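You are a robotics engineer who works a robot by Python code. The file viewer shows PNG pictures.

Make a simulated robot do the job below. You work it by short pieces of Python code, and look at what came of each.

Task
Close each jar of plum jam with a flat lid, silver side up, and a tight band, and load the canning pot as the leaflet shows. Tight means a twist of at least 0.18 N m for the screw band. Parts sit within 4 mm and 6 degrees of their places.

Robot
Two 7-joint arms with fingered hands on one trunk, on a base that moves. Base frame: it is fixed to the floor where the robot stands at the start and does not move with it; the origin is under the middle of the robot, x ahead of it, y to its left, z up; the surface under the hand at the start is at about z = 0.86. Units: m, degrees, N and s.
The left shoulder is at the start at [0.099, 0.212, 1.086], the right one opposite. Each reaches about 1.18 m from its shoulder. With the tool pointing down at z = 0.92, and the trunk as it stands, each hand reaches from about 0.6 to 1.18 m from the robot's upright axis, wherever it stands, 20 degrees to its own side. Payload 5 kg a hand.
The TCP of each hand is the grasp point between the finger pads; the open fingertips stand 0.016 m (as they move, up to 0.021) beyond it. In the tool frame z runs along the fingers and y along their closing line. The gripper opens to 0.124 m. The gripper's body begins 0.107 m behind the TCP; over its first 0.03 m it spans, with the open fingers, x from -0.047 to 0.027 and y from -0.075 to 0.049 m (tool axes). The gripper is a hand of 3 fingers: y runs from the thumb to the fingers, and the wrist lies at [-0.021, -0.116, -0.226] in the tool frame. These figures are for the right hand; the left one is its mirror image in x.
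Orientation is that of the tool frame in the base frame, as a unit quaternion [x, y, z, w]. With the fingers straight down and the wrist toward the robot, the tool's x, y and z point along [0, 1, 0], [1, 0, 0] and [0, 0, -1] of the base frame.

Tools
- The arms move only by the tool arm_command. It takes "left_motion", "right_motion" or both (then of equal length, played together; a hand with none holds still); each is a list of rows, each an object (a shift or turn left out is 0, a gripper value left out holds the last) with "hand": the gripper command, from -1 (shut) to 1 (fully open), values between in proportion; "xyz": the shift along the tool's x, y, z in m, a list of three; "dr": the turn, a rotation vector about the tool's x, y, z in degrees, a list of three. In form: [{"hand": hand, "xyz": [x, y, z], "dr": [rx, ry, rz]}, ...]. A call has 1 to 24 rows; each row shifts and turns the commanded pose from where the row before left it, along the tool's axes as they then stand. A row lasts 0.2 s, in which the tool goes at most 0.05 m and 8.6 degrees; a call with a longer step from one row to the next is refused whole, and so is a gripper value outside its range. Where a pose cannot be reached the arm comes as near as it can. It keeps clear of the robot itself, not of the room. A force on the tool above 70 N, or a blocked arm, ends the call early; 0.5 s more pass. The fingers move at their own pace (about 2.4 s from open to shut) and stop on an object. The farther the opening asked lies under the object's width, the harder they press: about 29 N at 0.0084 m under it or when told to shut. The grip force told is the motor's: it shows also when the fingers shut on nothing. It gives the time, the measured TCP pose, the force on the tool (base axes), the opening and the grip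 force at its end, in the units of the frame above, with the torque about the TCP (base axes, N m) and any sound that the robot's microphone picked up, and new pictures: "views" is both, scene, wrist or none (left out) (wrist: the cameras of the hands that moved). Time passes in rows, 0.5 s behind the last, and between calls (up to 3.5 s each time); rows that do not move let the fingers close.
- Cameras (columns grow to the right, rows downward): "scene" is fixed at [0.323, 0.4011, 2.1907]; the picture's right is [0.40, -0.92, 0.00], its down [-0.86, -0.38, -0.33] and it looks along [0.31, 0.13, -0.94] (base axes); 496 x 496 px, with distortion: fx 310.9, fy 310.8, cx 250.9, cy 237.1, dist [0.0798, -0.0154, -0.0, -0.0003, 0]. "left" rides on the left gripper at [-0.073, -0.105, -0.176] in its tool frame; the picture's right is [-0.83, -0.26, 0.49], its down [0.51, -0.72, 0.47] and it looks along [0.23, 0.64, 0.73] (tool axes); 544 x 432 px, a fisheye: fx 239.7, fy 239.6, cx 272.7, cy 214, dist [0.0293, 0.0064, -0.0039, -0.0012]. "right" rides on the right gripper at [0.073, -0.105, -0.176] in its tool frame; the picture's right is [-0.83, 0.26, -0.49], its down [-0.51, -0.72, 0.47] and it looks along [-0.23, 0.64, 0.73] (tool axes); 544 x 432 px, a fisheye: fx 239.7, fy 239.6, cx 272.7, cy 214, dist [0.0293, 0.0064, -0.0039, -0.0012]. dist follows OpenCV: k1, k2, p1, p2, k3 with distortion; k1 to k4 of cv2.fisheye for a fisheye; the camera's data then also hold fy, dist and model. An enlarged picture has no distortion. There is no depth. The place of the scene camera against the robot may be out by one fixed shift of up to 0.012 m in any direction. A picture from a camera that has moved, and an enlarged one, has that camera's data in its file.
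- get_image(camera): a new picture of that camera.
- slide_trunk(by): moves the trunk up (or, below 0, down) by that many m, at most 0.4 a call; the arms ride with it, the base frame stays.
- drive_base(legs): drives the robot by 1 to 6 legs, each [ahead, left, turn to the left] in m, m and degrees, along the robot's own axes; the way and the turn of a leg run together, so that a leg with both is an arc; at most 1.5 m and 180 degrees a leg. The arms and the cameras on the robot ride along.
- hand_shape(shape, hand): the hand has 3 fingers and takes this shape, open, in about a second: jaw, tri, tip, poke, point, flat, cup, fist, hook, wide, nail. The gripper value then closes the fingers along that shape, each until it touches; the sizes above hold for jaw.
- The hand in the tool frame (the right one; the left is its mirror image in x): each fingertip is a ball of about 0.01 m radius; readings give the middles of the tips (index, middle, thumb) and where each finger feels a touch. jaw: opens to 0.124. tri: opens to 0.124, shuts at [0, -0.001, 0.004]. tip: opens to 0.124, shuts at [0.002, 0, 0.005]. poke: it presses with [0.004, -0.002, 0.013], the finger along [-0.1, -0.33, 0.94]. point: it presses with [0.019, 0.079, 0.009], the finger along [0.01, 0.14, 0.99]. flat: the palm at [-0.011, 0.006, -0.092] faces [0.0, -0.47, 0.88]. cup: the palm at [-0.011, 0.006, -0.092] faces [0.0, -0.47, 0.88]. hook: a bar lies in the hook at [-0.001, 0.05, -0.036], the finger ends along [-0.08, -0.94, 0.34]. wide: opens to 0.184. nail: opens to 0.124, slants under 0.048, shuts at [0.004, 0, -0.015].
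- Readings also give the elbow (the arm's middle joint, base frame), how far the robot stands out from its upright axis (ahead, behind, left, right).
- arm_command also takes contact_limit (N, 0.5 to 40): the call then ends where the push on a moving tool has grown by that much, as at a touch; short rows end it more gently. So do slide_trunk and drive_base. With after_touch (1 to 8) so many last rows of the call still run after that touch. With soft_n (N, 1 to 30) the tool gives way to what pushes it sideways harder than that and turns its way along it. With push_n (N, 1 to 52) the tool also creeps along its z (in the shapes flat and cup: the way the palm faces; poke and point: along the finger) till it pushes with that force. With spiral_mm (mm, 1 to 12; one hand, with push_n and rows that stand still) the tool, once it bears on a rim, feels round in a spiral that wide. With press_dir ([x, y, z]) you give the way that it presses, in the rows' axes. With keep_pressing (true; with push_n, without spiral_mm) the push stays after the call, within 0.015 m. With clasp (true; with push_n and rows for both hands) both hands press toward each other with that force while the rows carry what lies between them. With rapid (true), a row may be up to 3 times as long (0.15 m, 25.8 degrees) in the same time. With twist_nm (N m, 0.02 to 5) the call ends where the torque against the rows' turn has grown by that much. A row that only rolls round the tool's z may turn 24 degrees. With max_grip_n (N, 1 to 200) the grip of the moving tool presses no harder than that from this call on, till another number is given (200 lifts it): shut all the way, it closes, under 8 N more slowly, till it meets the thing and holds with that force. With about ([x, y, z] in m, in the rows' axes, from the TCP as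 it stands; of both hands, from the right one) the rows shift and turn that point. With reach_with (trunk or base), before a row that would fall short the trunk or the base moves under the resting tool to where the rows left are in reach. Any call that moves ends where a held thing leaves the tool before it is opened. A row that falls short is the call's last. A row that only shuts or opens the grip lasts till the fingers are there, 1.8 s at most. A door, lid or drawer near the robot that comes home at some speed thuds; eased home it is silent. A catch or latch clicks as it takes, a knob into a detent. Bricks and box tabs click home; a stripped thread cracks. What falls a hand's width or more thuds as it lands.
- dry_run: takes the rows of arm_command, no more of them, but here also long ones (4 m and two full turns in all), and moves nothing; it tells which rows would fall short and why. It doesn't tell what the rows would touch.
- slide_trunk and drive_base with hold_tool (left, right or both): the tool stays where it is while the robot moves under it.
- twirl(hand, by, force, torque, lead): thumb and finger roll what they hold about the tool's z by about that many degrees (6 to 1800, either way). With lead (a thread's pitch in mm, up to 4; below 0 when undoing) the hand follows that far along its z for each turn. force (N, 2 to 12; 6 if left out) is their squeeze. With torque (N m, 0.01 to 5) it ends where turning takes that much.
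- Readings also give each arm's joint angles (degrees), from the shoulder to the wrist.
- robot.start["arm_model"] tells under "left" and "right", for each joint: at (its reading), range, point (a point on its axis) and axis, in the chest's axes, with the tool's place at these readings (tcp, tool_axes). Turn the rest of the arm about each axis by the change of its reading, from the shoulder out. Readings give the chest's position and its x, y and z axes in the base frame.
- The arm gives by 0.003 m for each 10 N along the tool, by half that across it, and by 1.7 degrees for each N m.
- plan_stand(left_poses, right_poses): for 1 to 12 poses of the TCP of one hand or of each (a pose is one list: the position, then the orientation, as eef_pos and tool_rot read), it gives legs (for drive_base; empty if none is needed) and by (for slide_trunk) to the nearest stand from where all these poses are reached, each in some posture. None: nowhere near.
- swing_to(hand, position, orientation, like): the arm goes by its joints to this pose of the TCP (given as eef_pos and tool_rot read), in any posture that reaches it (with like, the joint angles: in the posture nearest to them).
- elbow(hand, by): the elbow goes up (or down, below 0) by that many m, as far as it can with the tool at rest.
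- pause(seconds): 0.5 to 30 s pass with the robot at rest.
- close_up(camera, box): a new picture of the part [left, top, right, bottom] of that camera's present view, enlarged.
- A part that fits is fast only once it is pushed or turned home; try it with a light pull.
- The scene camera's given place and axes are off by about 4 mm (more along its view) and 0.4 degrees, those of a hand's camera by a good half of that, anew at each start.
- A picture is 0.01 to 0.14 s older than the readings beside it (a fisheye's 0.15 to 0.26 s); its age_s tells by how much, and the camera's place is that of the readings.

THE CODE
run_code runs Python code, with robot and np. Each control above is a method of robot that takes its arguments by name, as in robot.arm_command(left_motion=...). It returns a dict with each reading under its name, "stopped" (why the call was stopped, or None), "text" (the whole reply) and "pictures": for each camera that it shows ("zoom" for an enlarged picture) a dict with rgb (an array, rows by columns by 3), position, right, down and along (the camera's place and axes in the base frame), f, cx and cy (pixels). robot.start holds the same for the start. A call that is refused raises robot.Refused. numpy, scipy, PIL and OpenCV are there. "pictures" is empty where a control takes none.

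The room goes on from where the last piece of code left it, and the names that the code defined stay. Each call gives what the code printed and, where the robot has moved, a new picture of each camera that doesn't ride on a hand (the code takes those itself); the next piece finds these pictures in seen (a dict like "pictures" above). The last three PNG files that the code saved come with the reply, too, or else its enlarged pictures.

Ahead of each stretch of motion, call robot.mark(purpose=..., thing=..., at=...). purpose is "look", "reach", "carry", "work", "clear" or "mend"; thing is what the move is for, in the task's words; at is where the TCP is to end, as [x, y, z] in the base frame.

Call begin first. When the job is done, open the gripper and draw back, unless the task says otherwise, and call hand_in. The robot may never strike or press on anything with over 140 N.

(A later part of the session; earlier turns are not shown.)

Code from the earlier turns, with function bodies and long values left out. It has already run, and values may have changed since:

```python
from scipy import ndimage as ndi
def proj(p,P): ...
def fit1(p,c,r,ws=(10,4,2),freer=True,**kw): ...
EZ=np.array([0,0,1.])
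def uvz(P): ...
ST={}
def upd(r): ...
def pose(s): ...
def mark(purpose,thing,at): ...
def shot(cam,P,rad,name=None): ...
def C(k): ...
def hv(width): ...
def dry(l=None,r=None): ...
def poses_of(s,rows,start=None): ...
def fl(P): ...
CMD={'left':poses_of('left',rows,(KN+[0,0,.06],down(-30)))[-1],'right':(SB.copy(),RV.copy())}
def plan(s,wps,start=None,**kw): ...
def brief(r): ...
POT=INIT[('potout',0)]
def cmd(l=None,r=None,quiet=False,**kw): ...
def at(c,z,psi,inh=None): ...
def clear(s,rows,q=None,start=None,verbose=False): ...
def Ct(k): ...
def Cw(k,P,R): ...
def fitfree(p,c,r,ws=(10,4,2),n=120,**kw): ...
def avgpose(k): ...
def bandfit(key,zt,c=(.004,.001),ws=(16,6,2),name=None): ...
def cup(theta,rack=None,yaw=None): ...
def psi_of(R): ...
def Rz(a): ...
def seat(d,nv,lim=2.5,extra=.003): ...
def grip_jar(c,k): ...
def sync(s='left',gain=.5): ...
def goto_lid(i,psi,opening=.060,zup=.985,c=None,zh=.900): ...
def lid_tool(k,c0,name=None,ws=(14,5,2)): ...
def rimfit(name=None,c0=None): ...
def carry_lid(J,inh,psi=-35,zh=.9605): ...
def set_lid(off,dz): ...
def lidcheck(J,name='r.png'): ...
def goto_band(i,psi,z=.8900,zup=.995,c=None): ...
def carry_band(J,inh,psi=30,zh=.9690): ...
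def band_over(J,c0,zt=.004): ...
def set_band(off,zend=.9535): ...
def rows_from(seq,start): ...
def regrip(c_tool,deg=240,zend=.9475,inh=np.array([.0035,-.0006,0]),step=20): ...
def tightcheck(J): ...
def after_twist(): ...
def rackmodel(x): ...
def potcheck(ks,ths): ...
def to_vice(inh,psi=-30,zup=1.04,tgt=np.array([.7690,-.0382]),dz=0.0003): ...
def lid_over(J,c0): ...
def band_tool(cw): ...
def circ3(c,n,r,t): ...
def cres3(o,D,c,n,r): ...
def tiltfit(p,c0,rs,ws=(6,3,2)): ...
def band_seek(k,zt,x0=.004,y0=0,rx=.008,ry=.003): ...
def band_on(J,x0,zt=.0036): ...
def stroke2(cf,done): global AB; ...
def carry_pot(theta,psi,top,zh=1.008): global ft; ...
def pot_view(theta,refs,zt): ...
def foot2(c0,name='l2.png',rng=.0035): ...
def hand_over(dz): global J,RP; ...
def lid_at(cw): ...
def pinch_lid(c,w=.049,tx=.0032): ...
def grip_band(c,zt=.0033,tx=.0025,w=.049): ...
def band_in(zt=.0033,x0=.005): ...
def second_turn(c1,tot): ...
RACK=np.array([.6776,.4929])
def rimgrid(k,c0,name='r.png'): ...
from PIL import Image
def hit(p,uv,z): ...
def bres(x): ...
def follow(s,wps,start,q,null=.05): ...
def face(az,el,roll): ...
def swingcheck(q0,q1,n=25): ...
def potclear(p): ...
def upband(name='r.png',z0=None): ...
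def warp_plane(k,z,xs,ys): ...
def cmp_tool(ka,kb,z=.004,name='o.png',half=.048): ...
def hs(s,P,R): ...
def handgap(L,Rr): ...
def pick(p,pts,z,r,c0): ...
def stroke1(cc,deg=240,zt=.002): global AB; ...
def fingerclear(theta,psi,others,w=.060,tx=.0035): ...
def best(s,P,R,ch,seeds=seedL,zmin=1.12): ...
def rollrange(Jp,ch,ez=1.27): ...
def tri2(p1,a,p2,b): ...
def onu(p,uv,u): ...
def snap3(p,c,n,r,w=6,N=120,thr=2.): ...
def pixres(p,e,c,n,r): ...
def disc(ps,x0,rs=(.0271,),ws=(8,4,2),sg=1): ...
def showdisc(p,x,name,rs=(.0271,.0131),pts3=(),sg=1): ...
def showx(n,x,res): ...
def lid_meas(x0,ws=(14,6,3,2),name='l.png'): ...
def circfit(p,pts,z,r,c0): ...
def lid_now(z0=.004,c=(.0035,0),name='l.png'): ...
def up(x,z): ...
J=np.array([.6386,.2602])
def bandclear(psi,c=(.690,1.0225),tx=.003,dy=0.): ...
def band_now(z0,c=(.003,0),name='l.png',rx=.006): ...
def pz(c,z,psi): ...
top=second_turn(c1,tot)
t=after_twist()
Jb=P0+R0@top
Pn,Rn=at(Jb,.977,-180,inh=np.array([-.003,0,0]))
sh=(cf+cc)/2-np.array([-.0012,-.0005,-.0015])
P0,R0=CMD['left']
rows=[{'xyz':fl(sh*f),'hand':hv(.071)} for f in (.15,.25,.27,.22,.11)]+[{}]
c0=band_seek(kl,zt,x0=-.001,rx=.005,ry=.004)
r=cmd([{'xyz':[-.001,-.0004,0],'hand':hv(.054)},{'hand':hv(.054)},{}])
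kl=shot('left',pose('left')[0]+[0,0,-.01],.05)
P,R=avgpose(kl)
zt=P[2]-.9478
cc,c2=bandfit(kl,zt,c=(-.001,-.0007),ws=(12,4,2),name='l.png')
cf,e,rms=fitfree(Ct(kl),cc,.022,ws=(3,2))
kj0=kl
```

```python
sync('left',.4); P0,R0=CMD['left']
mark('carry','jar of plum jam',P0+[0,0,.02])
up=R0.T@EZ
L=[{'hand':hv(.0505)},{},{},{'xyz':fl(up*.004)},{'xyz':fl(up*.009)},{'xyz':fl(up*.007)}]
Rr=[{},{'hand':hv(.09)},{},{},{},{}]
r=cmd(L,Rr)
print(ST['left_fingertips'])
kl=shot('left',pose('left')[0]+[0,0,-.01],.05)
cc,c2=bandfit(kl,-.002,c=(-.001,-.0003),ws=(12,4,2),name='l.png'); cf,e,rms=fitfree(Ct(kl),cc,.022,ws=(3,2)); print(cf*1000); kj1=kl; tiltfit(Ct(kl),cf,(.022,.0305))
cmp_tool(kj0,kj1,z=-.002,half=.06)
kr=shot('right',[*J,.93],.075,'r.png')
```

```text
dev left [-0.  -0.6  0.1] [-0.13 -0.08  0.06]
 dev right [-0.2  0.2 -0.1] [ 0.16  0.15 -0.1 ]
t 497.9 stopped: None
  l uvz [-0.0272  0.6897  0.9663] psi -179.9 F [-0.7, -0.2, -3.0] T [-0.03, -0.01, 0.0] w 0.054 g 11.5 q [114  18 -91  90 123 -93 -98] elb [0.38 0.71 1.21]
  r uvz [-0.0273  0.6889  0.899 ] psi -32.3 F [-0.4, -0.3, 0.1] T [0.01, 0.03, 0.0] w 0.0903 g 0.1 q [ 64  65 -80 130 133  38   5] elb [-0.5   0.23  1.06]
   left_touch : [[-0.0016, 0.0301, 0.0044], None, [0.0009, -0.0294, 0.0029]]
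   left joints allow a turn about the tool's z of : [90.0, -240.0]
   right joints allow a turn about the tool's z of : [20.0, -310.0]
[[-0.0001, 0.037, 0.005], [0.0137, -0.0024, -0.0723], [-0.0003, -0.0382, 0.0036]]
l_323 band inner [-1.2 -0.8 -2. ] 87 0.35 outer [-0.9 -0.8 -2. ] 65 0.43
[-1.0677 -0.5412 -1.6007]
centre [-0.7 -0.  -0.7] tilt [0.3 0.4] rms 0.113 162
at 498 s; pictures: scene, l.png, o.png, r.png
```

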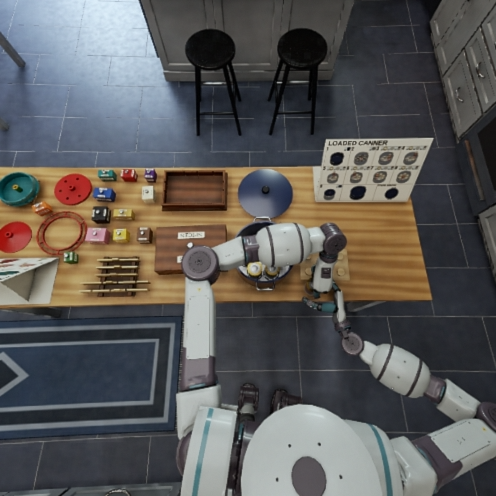

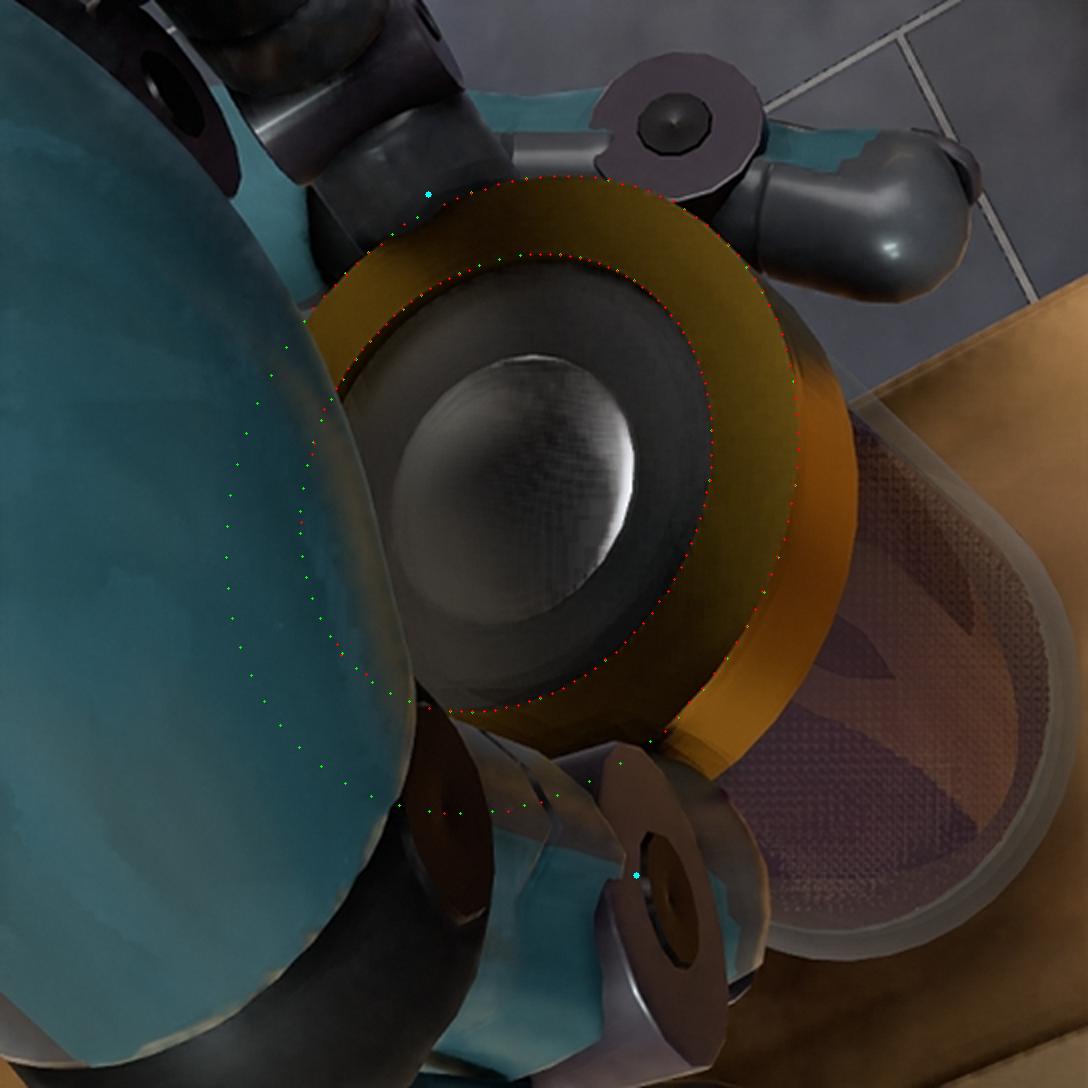

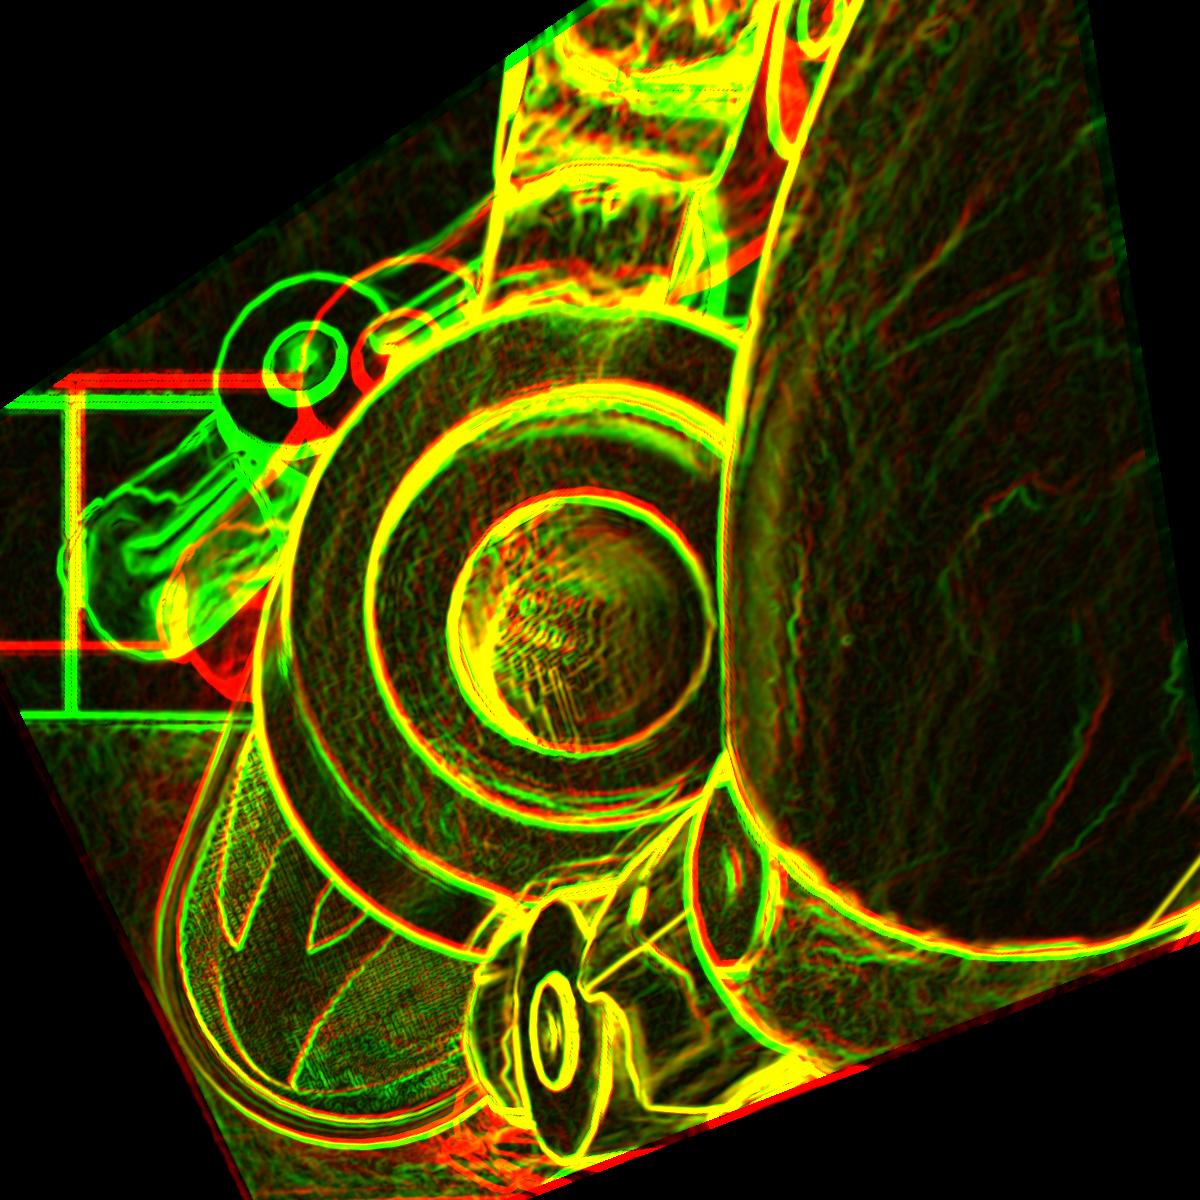

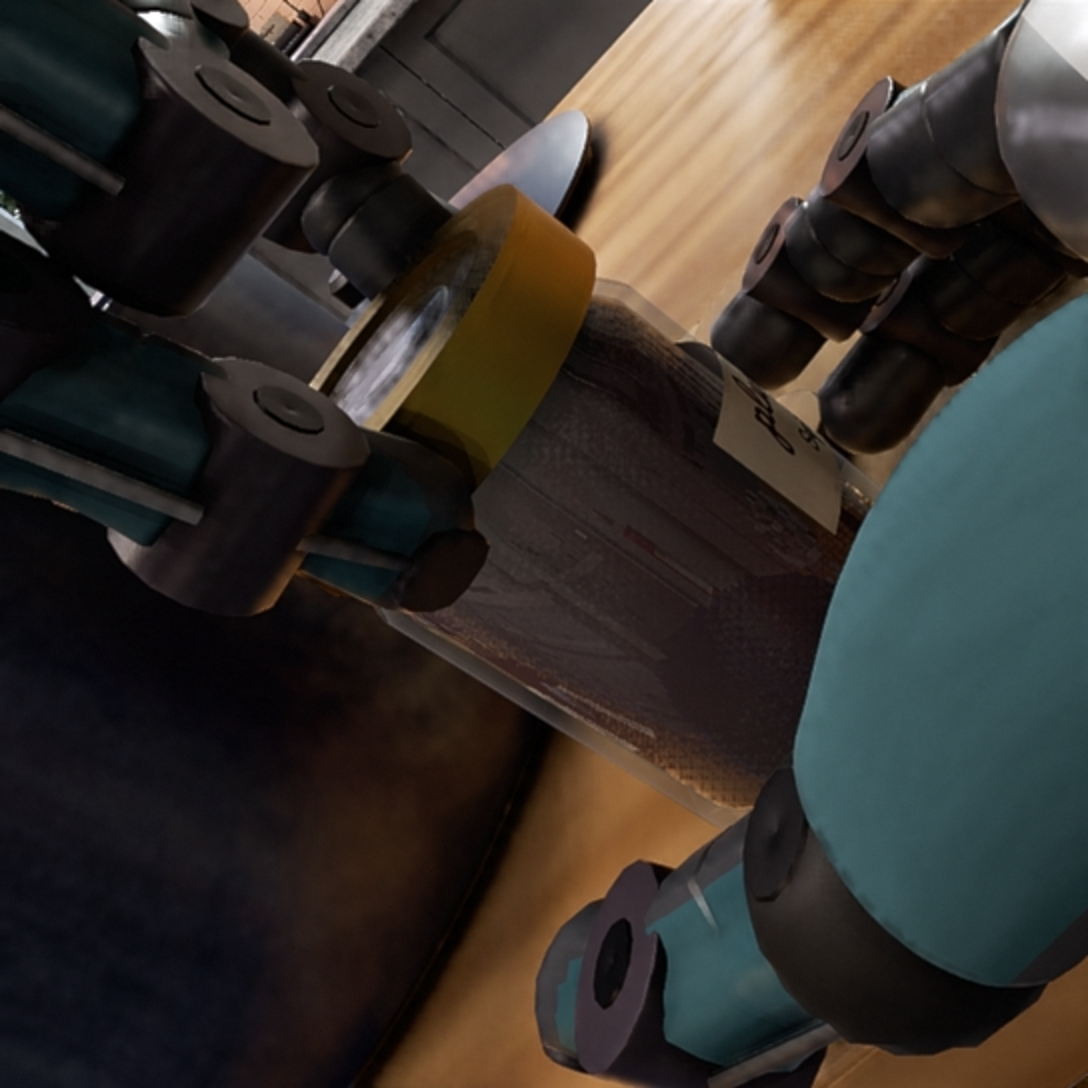

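```python
sync('left',.4); top=np.array([-.001,-.0006,-.0018]); P0,R0=CMD['left']; psi0=psi_of(R0); psi0=psi0-360 if psi0>90 else psi0
P,R=pose('left'); ft=top+.088*(R.T@-EZ); print(ft,psi0)
c0=(P0+R0@top)[:2]; d=-63-psi0; out30=(cup(30)-RACK)/.0711; cc30=cup(30)+.0008*out30
def pz(c,z,f): R=Rz(d*f)@R0; return np.array([c[0],c[1],z])-R@top,R
mid=c0+(cc30-c0)*.22
wps=[(*pz(c0,1.06,.17),{'r':.04}),(*pz(mid,1.118,.42),{'r':.035}),(*pz(cc30,1.115,.96),{'r':.025}),(*pz(cc30,1.008,1),{'v':.028})]
L=plan('left',wps,acc=.3); print(len(L))
for P,R in poses_of('left',L,CMD['left']):
    f=P+R@ft; rr=np.linalg.norm(f[:2]-POT); print(uvz(P).round(3),round(psi_of(R)),'foot r',round(rr,3),'z',round(f[2],3),'gap rim',round(np.hypot(max(0,abs(rr-.126)-.0335),max(0,f[2]-.995)),3))
clear('left',L,verbose=True)
Pr,Rr0=CMD['right']; Pr2=Pr+Rr0@[0,0,-.09]+[0,0,.01]
Rw=[{}]*2+plan('right',[(Pr2,Rr0)],N=8); Rw=Rw+[{}]*(len(L)-len(Rw)); dry(L,Rw); handgap(L,Rw); print(uvz(Pr2))
```

```text
[-0.0012 -0.0003  0.0862] -179.93665791146842
20
[-0.027  0.69   0.976] -178 foot r 0.235 z 0.89 gap rim 0.075
[-0.027  0.69   0.996] -173 foot r 0.235 z 0.91 gap rim 0.075
[-0.027  0.691  1.027] -167 foot r 0.234 z 0.941 gap rim 0.075
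[-0.021  0.695  1.055] -159 foot r 0.227 z 0.969 gap rim 0.067
[-0.011  0.704  1.076] -151 foot r 0.213 z 0.99 gap rim 0.054
[0.003 0.716 1.093] -143 foot r 0.196 z 1.007 gap rim 0.038
[0.018 0.729 1.106] -135 foot r 0.176 z 1.02 gap rim 0.03
[0.037 0.744 1.114] -127 foot r 0.152 z 1.028 gap rim 0.033
[0.059 0.763 1.116] -119 foot r 0.124 z 1.029 gap rim 0.034
[0.082 0.782 1.115] -111 foot r 0.095 z 1.029 gap rim 0.034
[0.105 0.801 1.115] -103 foot r 0.066 z 1.029 gap rim 0.043
[0.128 0.82  1.114] -95 foot r 0.04 z 1.028 gap rim 0.062
[0.151 0.839 1.114] -87 foot r 0.024 z 1.028 gap rim 0.076
[0.174 0.858 1.114] -78 foot r 0.036 z 1.028 gap rim 0.065
[0.195 0.875 1.112] -71 foot r 0.059 z 1.026 gap rim 0.046
[0.205 0.884 1.093] -67 foot r 0.072 z 1.007 gap rim 0.024
[0.206 0.884 1.067] -66 foot r 0.072 z 0.98 gap rim 0.021
[0.206 0.884 1.04 ] -64 foot r 0.072 z 0.954 gap rim 0.021
[0.206 0.884 1.017] -63 foot r 0.072 z 0.93 gap rim 0.021
[0.206 0.884 1.006] -63 foot r 0.072 z 0.92 gap rim 0.021
1 [114  18 -90  90 124 -93 -96] [0.39 0.71 1.21]
2 [115  19 -89  91 124 -92 -91] [0.4  0.71 1.22]
3 [116  21 -87  92 126 -89 -85] [0.41 0.71 1.23]
4 [117  23 -85  94 126 -87 -78] [0.43 0.7  1.24]
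5 [118  26 -84  95 126 -84 -71] [0.45 0.7  1.25]
6 [119  29 -83  97 126 -82 -65] [0.48 0.69 1.26]
7 [119  32 -82  98 124 -79 -59] [0.5  0.69 1.26]
8 [120  35 -81  99 123 -77 -53] [0.52 0.68 1.26]
9 [120  38 -81 100 121 -75 -48] [0.55 0.67 1.26]
10 [119  42 -81 100 118 -73 -43] [0.57 0.65 1.26]
11 [119  45 -81 101 115 -71 -38] [0.6  0.64 1.26]
12 [119  47 -81 101 113 -69 -32] [0.62 0.63 1.26]
13 [119  50 -81 102 109 -67 -26] [0.63 0.62 1.26]
14 [120  52 -81 102 106 -65 -20] [0.65 0.61 1.26]
15 [120  54 -81 101 102 -64 -15] [0.66 0.6  1.26]
16 [118  55 -82 102  99 -62 -11] [0.67 0.59 1.25]
17 [116  55 -82 103  97 -60  -9] [0.67 0.59 1.24]
18 [114  56 -83 104  94 -58  -8] [0.67 0.59 1.23]
19 [112  56 -83 104  92 -57  -7] [0.67 0.59 1.22]
20 [111  56 -83 104  91 -56  -6] [0.67 0.59 1.21]
20 rows: pot clearance 0.129, joint margin 22, err 0.000, end q [111  56 -83 104  91 -56  -6] elb [0.67 0.59 1.21]
20 rows; ['every row is in reach']
[(20, -10), (38, -10), (65, -9), (92, -7), (118, -1), (141, 10), (158, 24), (175, 35), (194, 42), (215, 45), (237, 45), (262, 45), (289, 45), (318, 45), (344, 45), (351, 45), (342, 45), (334, 45), (328, 45), (326, 45)]
[-0.1016  0.6415  0.927 ]
at 498 s; pictures: scene
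```

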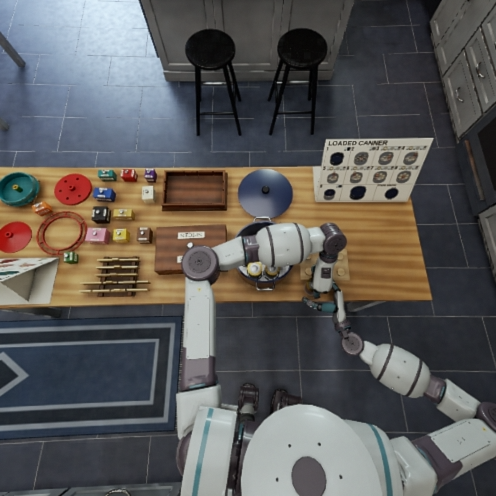

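```python
mark('carry','jar of plum jam',poses_of('left',L,CMD['left'])[-1][0])
r=cmd(L+[{}],Rw+[{}])
print(ST['left_fingertips'])
kl=shot('left',pose('left')[0]+[0,0,-.01],.05)
cc,c2=bandfit(kl,-.0015,c=(-.001,-.0006),ws=(12,4,2)); cf,e,rms=fitfree(Ct(kl),cc,.022,ws=(3,2)); print(cf*1000); kj2=kl; tiltfit(Ct(kl),cf,(.022,.0305))
fw=pot_view(30,[90,330],.086)
cmp_tool(kj1,kj2,z=-.002,half=.06)
```

```text
dev left [ 0.   1.3 -2.5] [-0.09  0.3   0.04]
 dev right [-0.6  0.9 -2.3] [ 0.16  0.15 -0.1 ]
t 502.5 stopped: None
  l uvz [0.2058 0.8854 1.0037] psi -63.0 F [0.3, 0.3, -4.3] T [0.05, 0.02, -0.04] w 0.0541 g 12.3 q [ 126   56 -101  104   97  -48   -7] elb [0.67 0.59 1.27]
  r uvz [-0.1022  0.6424  0.9247] psi -32.3 F [-0.8, 0.6, -0.4] T [0.0, -0.01, 0.01] w 0.0904 g 0.1 q [ 62  79 -78 135 124  34  18] elb [-0.54  0.16  1.13]
   left_touch : [[-0.0016, 0.0308, 0.0051], None, [-0.0006, -0.0299, 0.0026]]
   left joints allow a turn about the tool's z of : [170.0, -170.0]
   right joints allow a turn about the tool's z of : [20.0, -310.0]
[[-0.0014, 0.0363, 0.0054], [0.0137, -0.0024, -0.0723], [-0.0003, -0.0382, 0.0036]]
l_325 band inner [-1.3 -0.8 -1.5] 81 0.47 outer [-1.1 -0.9 -1.5] 62 0.51
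[-1.4134 -1.0319 -1.9796]
centre [-0.9 -0.4 -0.9] tilt [0.8 0.5] rms 0.137 157
l_327 band inner [ 2.6 -3.7 86. ] 42 0.52 outer [ 3.  -3.8 86. ] 44 0.6
foot [ -0.9   0.7 173. ] 63 0.62
foot world [0.7217 0.5518 0.9173] by pose [-2.1 -1.5]
90 band [0.6516 0.559  0.9589] 120 0.22 [0.6513 0.5591 0.9603] 116 0.3 offset by it [-1.2 -0.8]
330 band [0.7493 0.4844 0.9591] 106 0.21 [0.7484 0.4848 0.9603] 120 0.18 offset by it [-0.1 -1. ]
no holes
at 503 s; pictures: scene, l2.png, s.png, o.png
```

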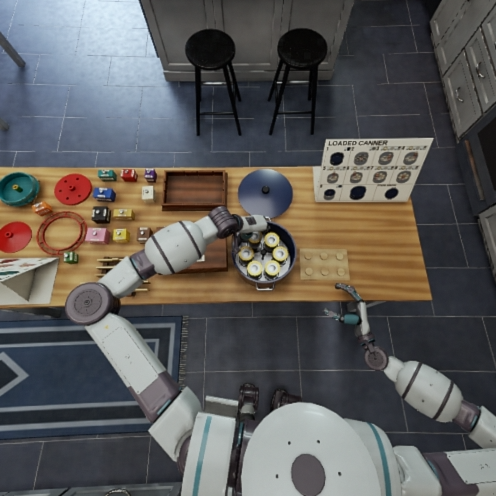

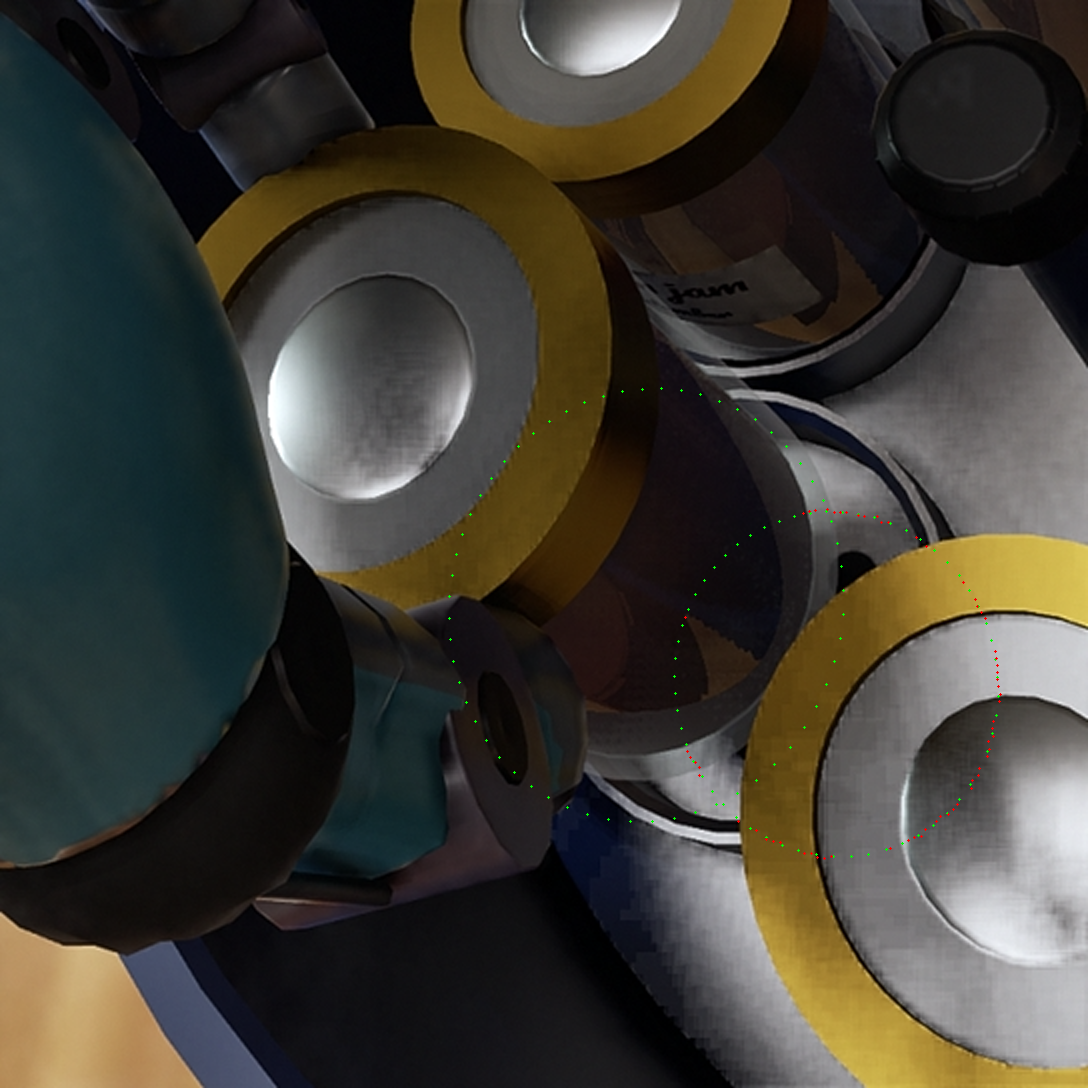

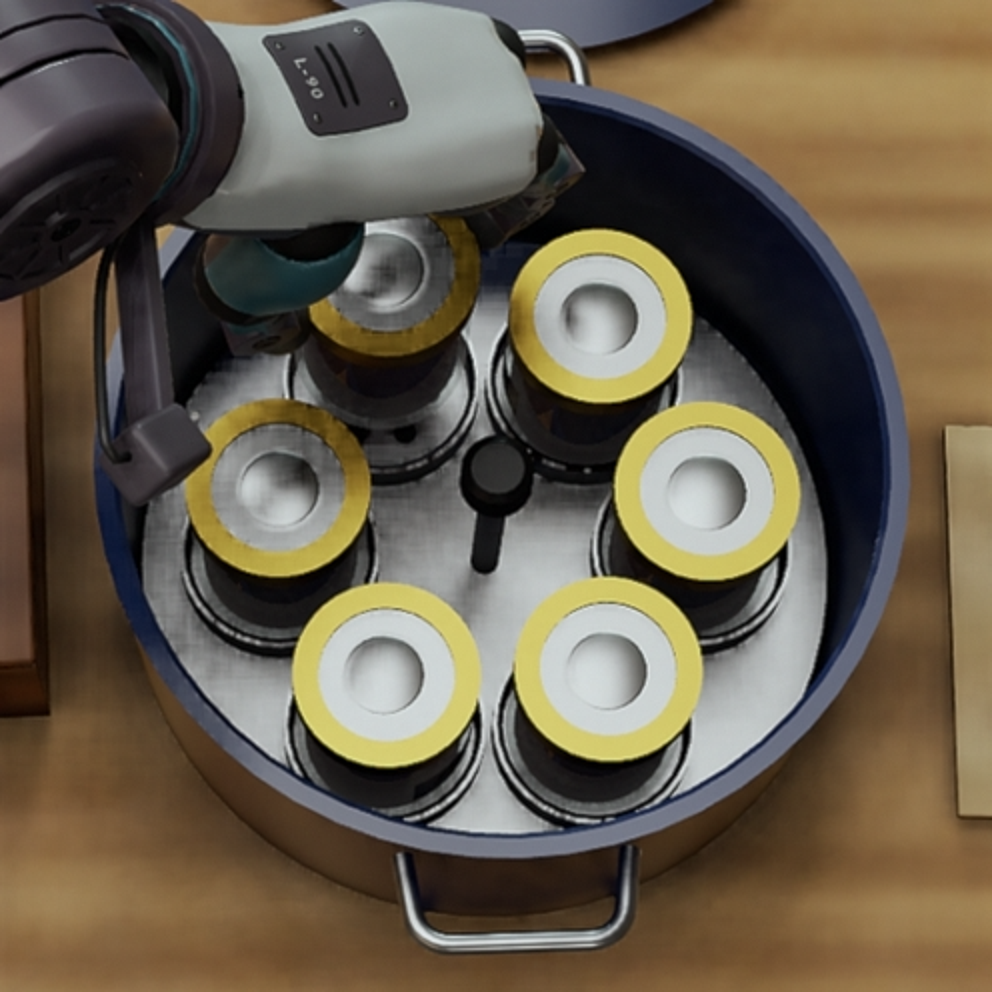

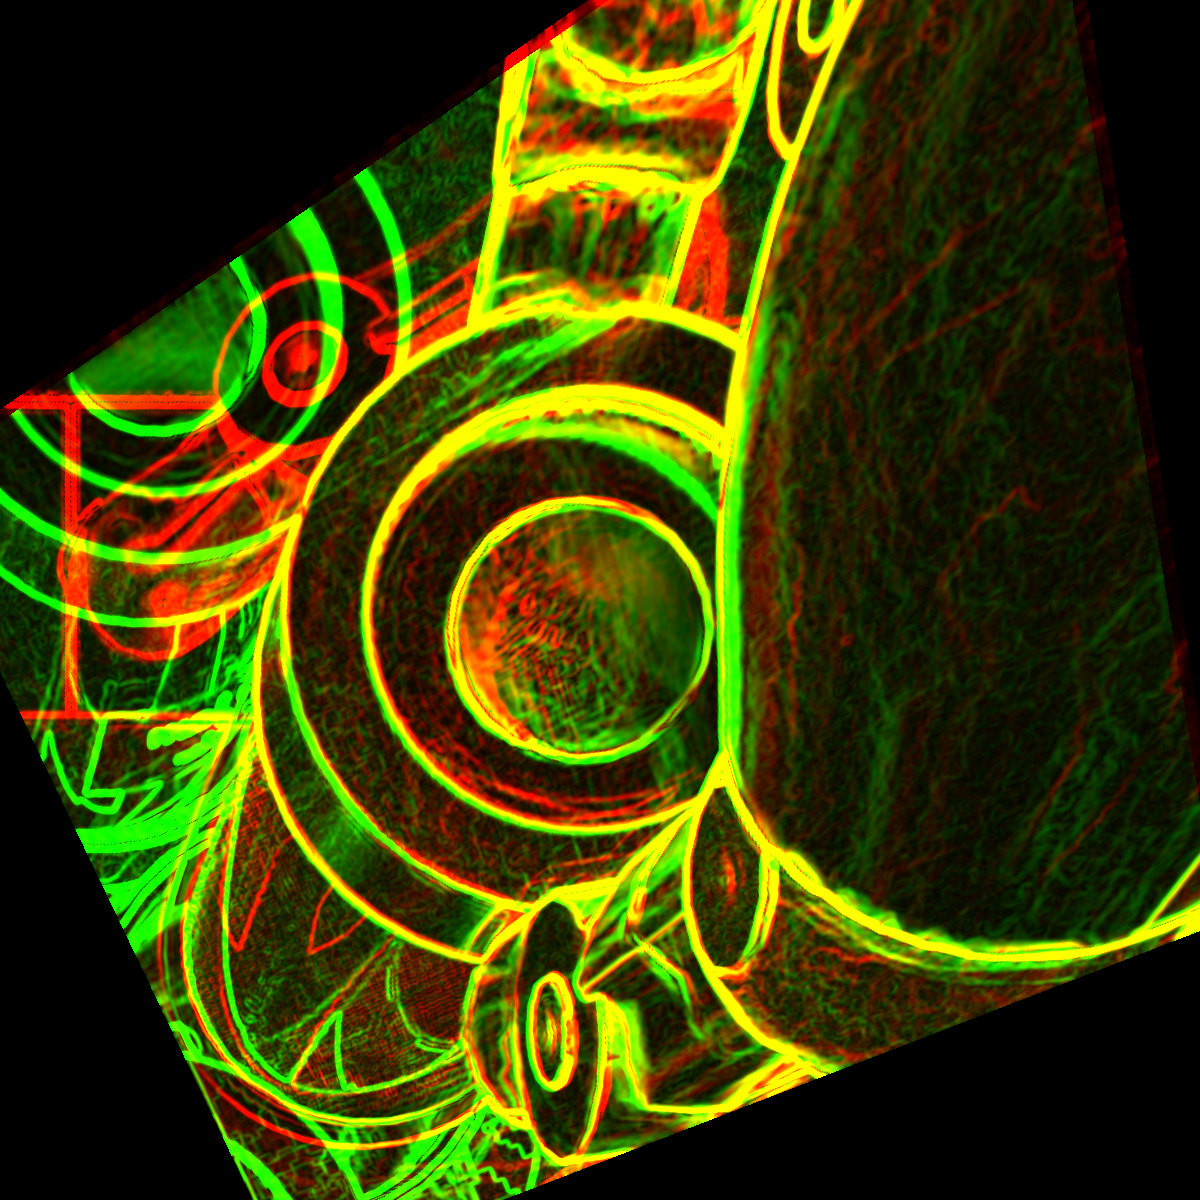

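```python
def wpimg(k,z,xr=(-.045,.02),yr=(.03,-.045),px=.0001):
    p=Ct(k); X,Y=np.meshgrid(np.arange(*xr,px),np.arange(*yr,-px)); q=proj(p,np.c_[X.ravel(),Y.ravel(),np.full(X.size,z)])
    im=np.dstack([ndi.map_coordinates(p['rgb'][...,c].astype(float),[q[:,1],q[:,0]],order=1).reshape(X.shape) for c in range(3)])
    im=255*(im/255)**.6
    for a in np.radians(np.arange(0,360,5)):
        for rr,col in ((.0295,(0,255,0)),):
            i=int((yr[0]-(ft[1]+rr*np.sin(a)))/px); j=int((ft[0]+rr*np.cos(a)-xr[0])/px)
            if 0<=i<im.shape[0]-2 and 0<=j<im.shape[1]-2: im[i:i+2,j:j+2]=col
    return im.astype(np.uint8)
Image.fromarray(np.hstack([wpimg(kj1,.084),wpimg(kj2,.084)])).save('o.png')
```

```text
at 503 s; pictures: o.png
```

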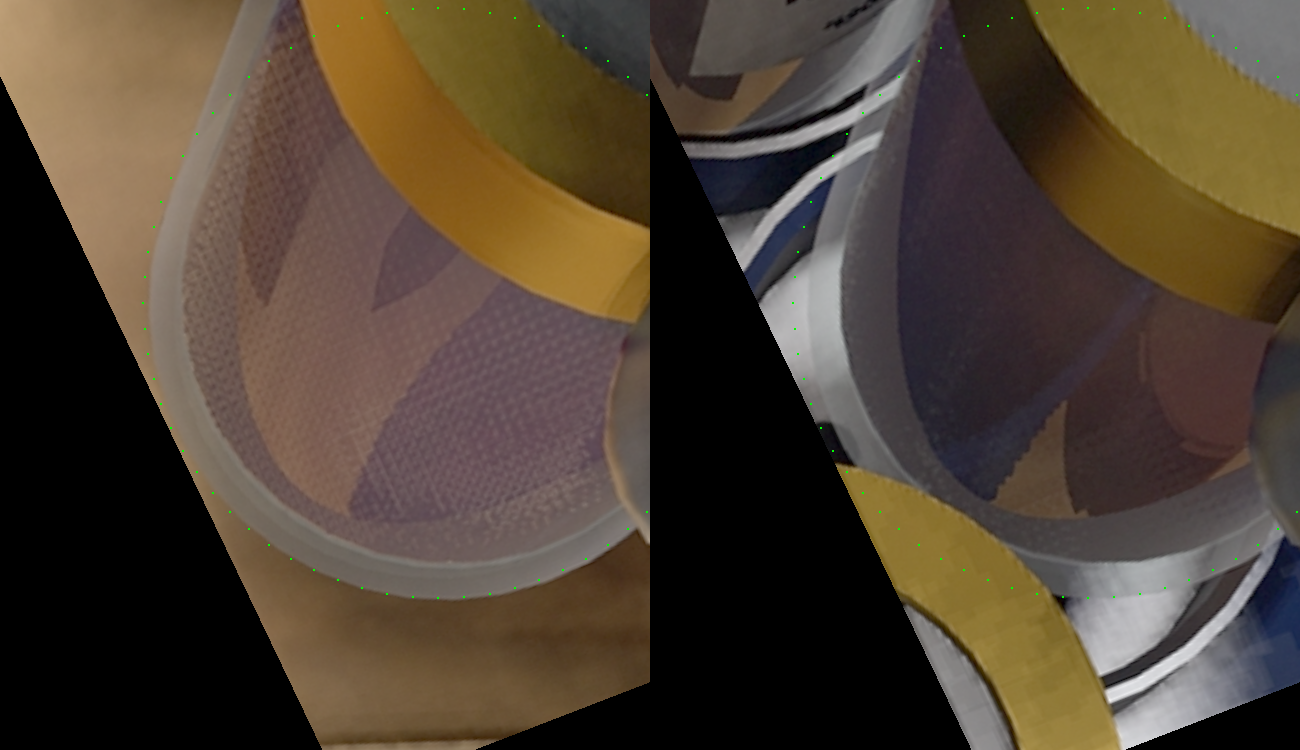

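```python
ft=np.array([-.0002,-.0003,.0862])
kc=shot('left',[*cup(30),.90],.06); P,R=avgpose(kc); p=Cw(kc,P,R); fw=P+R@ft; print('foot',fw,'tilt',np.degrees(R[:2,2]))
def wpw(p,z,c,half=.055,px=.0001,circ=()):
    xs=np.arange(-half,half,px); X,Y=np.meshgrid(xs,-xs); q=proj(p,np.c_[c[0]+X.ravel(),c[1]+Y.ravel(),np.full(X.size,z)])
    im=np.dstack([ndi.map_coordinates(p['rgb'][...,k].astype(float),[q[:,1],q[:,0]],order=1).reshape(X.shape) for k in range(3)]); im=255*(im/255)**.7
    for cc_,rr,col in circ:
        for a in np.radians(np.arange(0,360,3)):
            j=int((cc_[0]+rr*np.cos(a)-c[0]+half)/px); i=int((half-(cc_[1]+rr*np.sin(a)-c[1]))/px)
            if 0<=i<im.shape[0]-2 and 0<=j<im.shape[1]-2: im[i:i+2,j:j+2]=col
    return im.astype(np.uint8)
Image.fromarray(wpw(p,.889,cup(30),circ=[(cup(30),.0345,(0,255,0)),(cup(330),.0345,(0,255,0)),(fw,.0295,(255,0,0))])).save('l.png')
ks=shot('scene',[*cup(30),.92],.075); ps_=C(ks)
Image.fromarray(wpw(ps_,.889,cup(30),circ=[(cup(t),.0345,(0,255,0)) for t in (30,90,330)])).save('s.png')
zt_=(P+R@top)[2]
b0,r_,e,rms=fit1(ps_,[*(P+R@top)[:2],zt_],.0305,ws=(14,5,2),freer=False); print('held band by scene',b0,len(e),rms,'pose',P+R@top)
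```

```text
foot [0.7223 0.5526 0.9173] tilt [-0.0435  0.4804]
held band by scene [0.7193 0.5495 1.0053] 46 0.5159621286995115 pose [0.7216 0.5514 1.0053]
at 503 s; pictures: l.png, s.png
```

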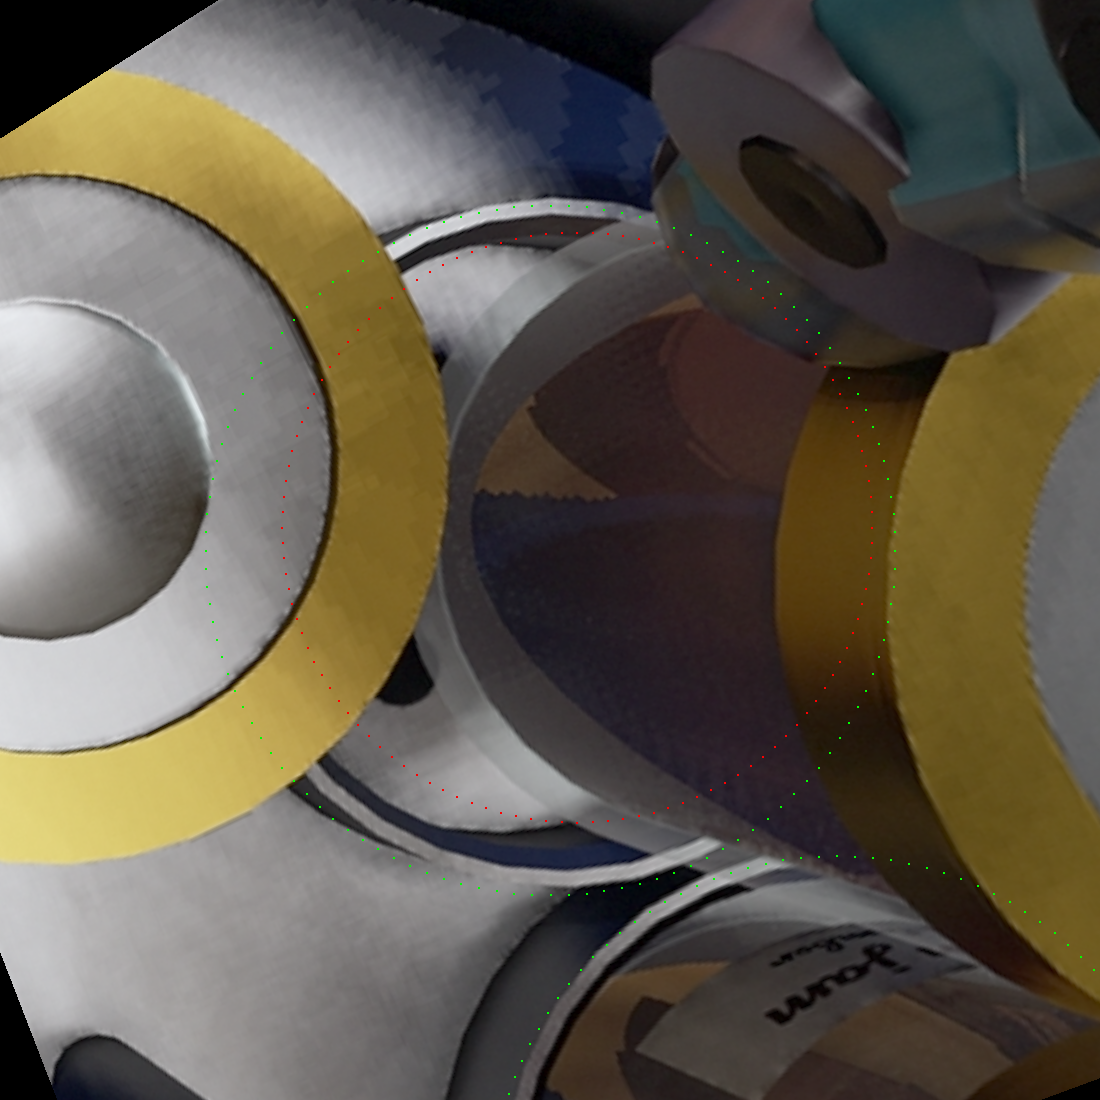

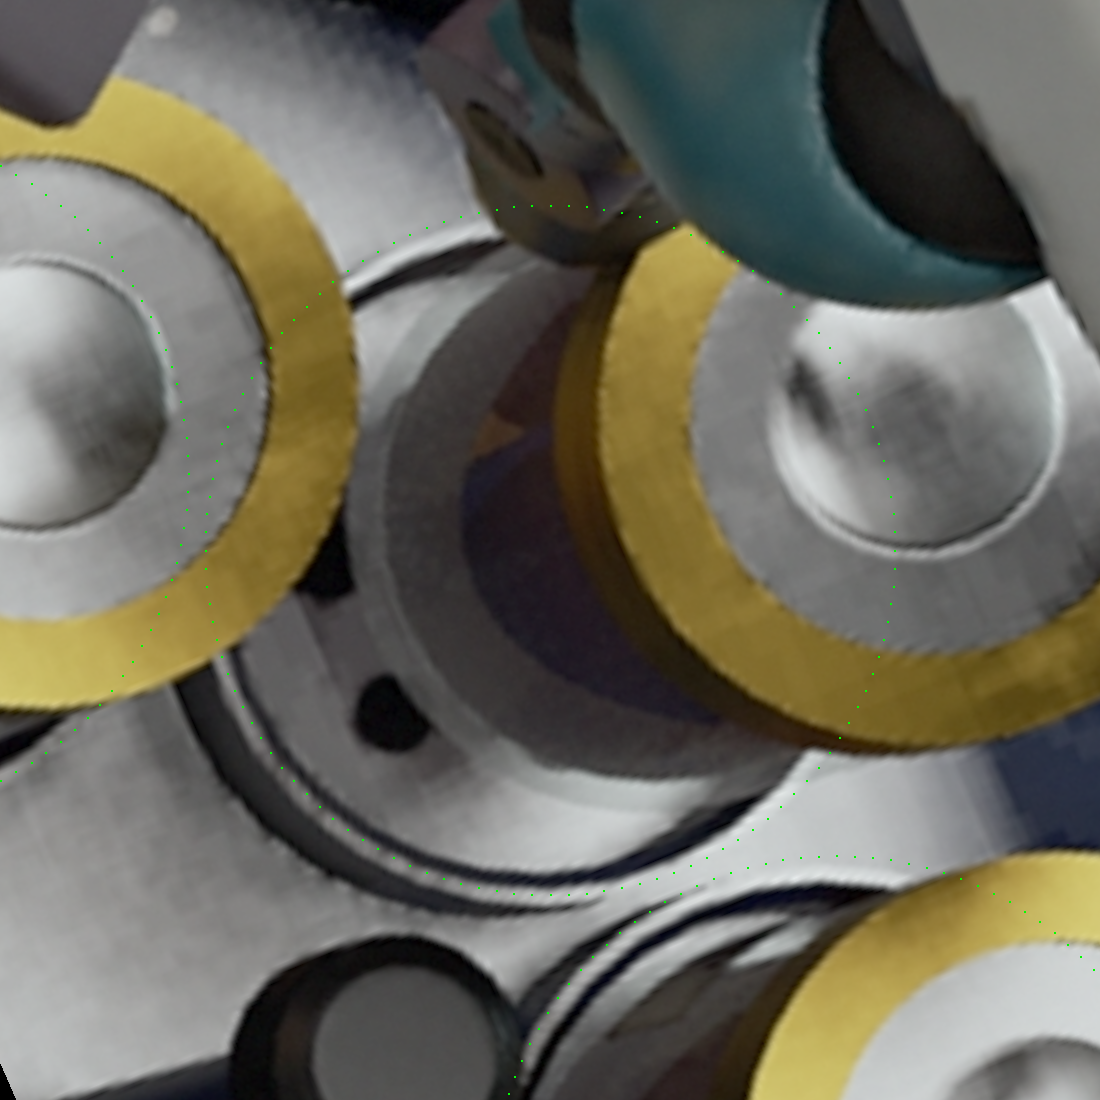

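```python
off=np.array([-.0004,-.0007]); NB=[np.array([.6514,.559]),np.array([.7488,.4846])]
for nm,f in (('index',[-.0007,.0367,.005]),('thumb',[-.0003,-.0382,.0036])):
    x=(P+R@f)[:2]+off; print(nm,[round(1000*(np.linalg.norm(x-n)-.0305),1) for n in NB],'wall',round(1000*(.122-np.linalg.norm(x-POT)),1))
sync('left',.3); P0,R0=CMD['left']
mark('carry','jar of plum jam',P0+[*off,.8735-fw[2]])
r=seat(R0.T@[off[0],off[1],.8735-fw[2]],R0.T@-EZ)
kc=shot('left',[*cup(30),.955],.075,'l.png'); ks=shot('scene',[*POT,.95],.16,'s.png')
kl=shot('left',pose('left')[0]+[0,0,-.01],.05)
cc,c2=bandfit(kl,-.0015,c=(-.001,-.0006),ws=(12,4,2)); cf,e,rms=fitfree(Ct(kl),cc,.022,ws=(3,2)); print(cf*1000); P,R=avgpose(kl); print(P+R@cf); tiltfit(Ct(kl),cf,(.022,.0305))
```

```text
index [np.float64(73.4), np.float64(12.6)] wall 42.2
thumb [np.float64(13.3), np.float64(75.9)] wall 37.9
 dev left [ 1.   0.5 -0. ] [-0.06  0.21 -0.13]
t 505.5 stopped: stopped in row 10 (left hand): the force on the tool changed by as much as was asked; the commanded pose now lies on the row's line, as far along as the tool got
  l uvz [0.2063 0.8843 0.9612] psi -63.1 F [-0.2, 0.0, -3.0] T [-0.03, 0.0, -0.03] w 0.0541 g 11.9 q [ 124   55 -103  104   95  -45   -6] elb [0.67 0.59 1.25]
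  r uvz [-0.1016  0.6418  0.9245] psi -32.3 F [0.0, 0.6, 0.3] T [-0.01, -0.03, 0.04] w 0.0904 g 0.0 q [ 62  79 -77 135 124  34  18] elb [-0.54  0.16  1.13]
   left_touch : [[-0.001, 0.0305, 0.005], None, [0.0001, -0.0297, 0.0026]]
   left joints allow a turn about the tool's z of : [170.0, -170.0]
   stopped in row 10 (left hand) : the force on the tool changed by as much as was asked; the commanded pose now lies on the row's line, as far along as the tool got
sank 0.04249999999999998 of 0.04382916789029284
l_336 band inner [-1.1 -0.6 -1.5] 83 0.37 outer [-0.9 -0.6 -1.5] 64 0.35
[-1.1103 -0.6739 -1.5583]
[0.72   0.5499 0.9615]
centre [-0.9 -0.4 -1.1] tilt [-0.2  0.2] rms 0.102 152
at 505 s; pictures: scene, l.png, s.png
```

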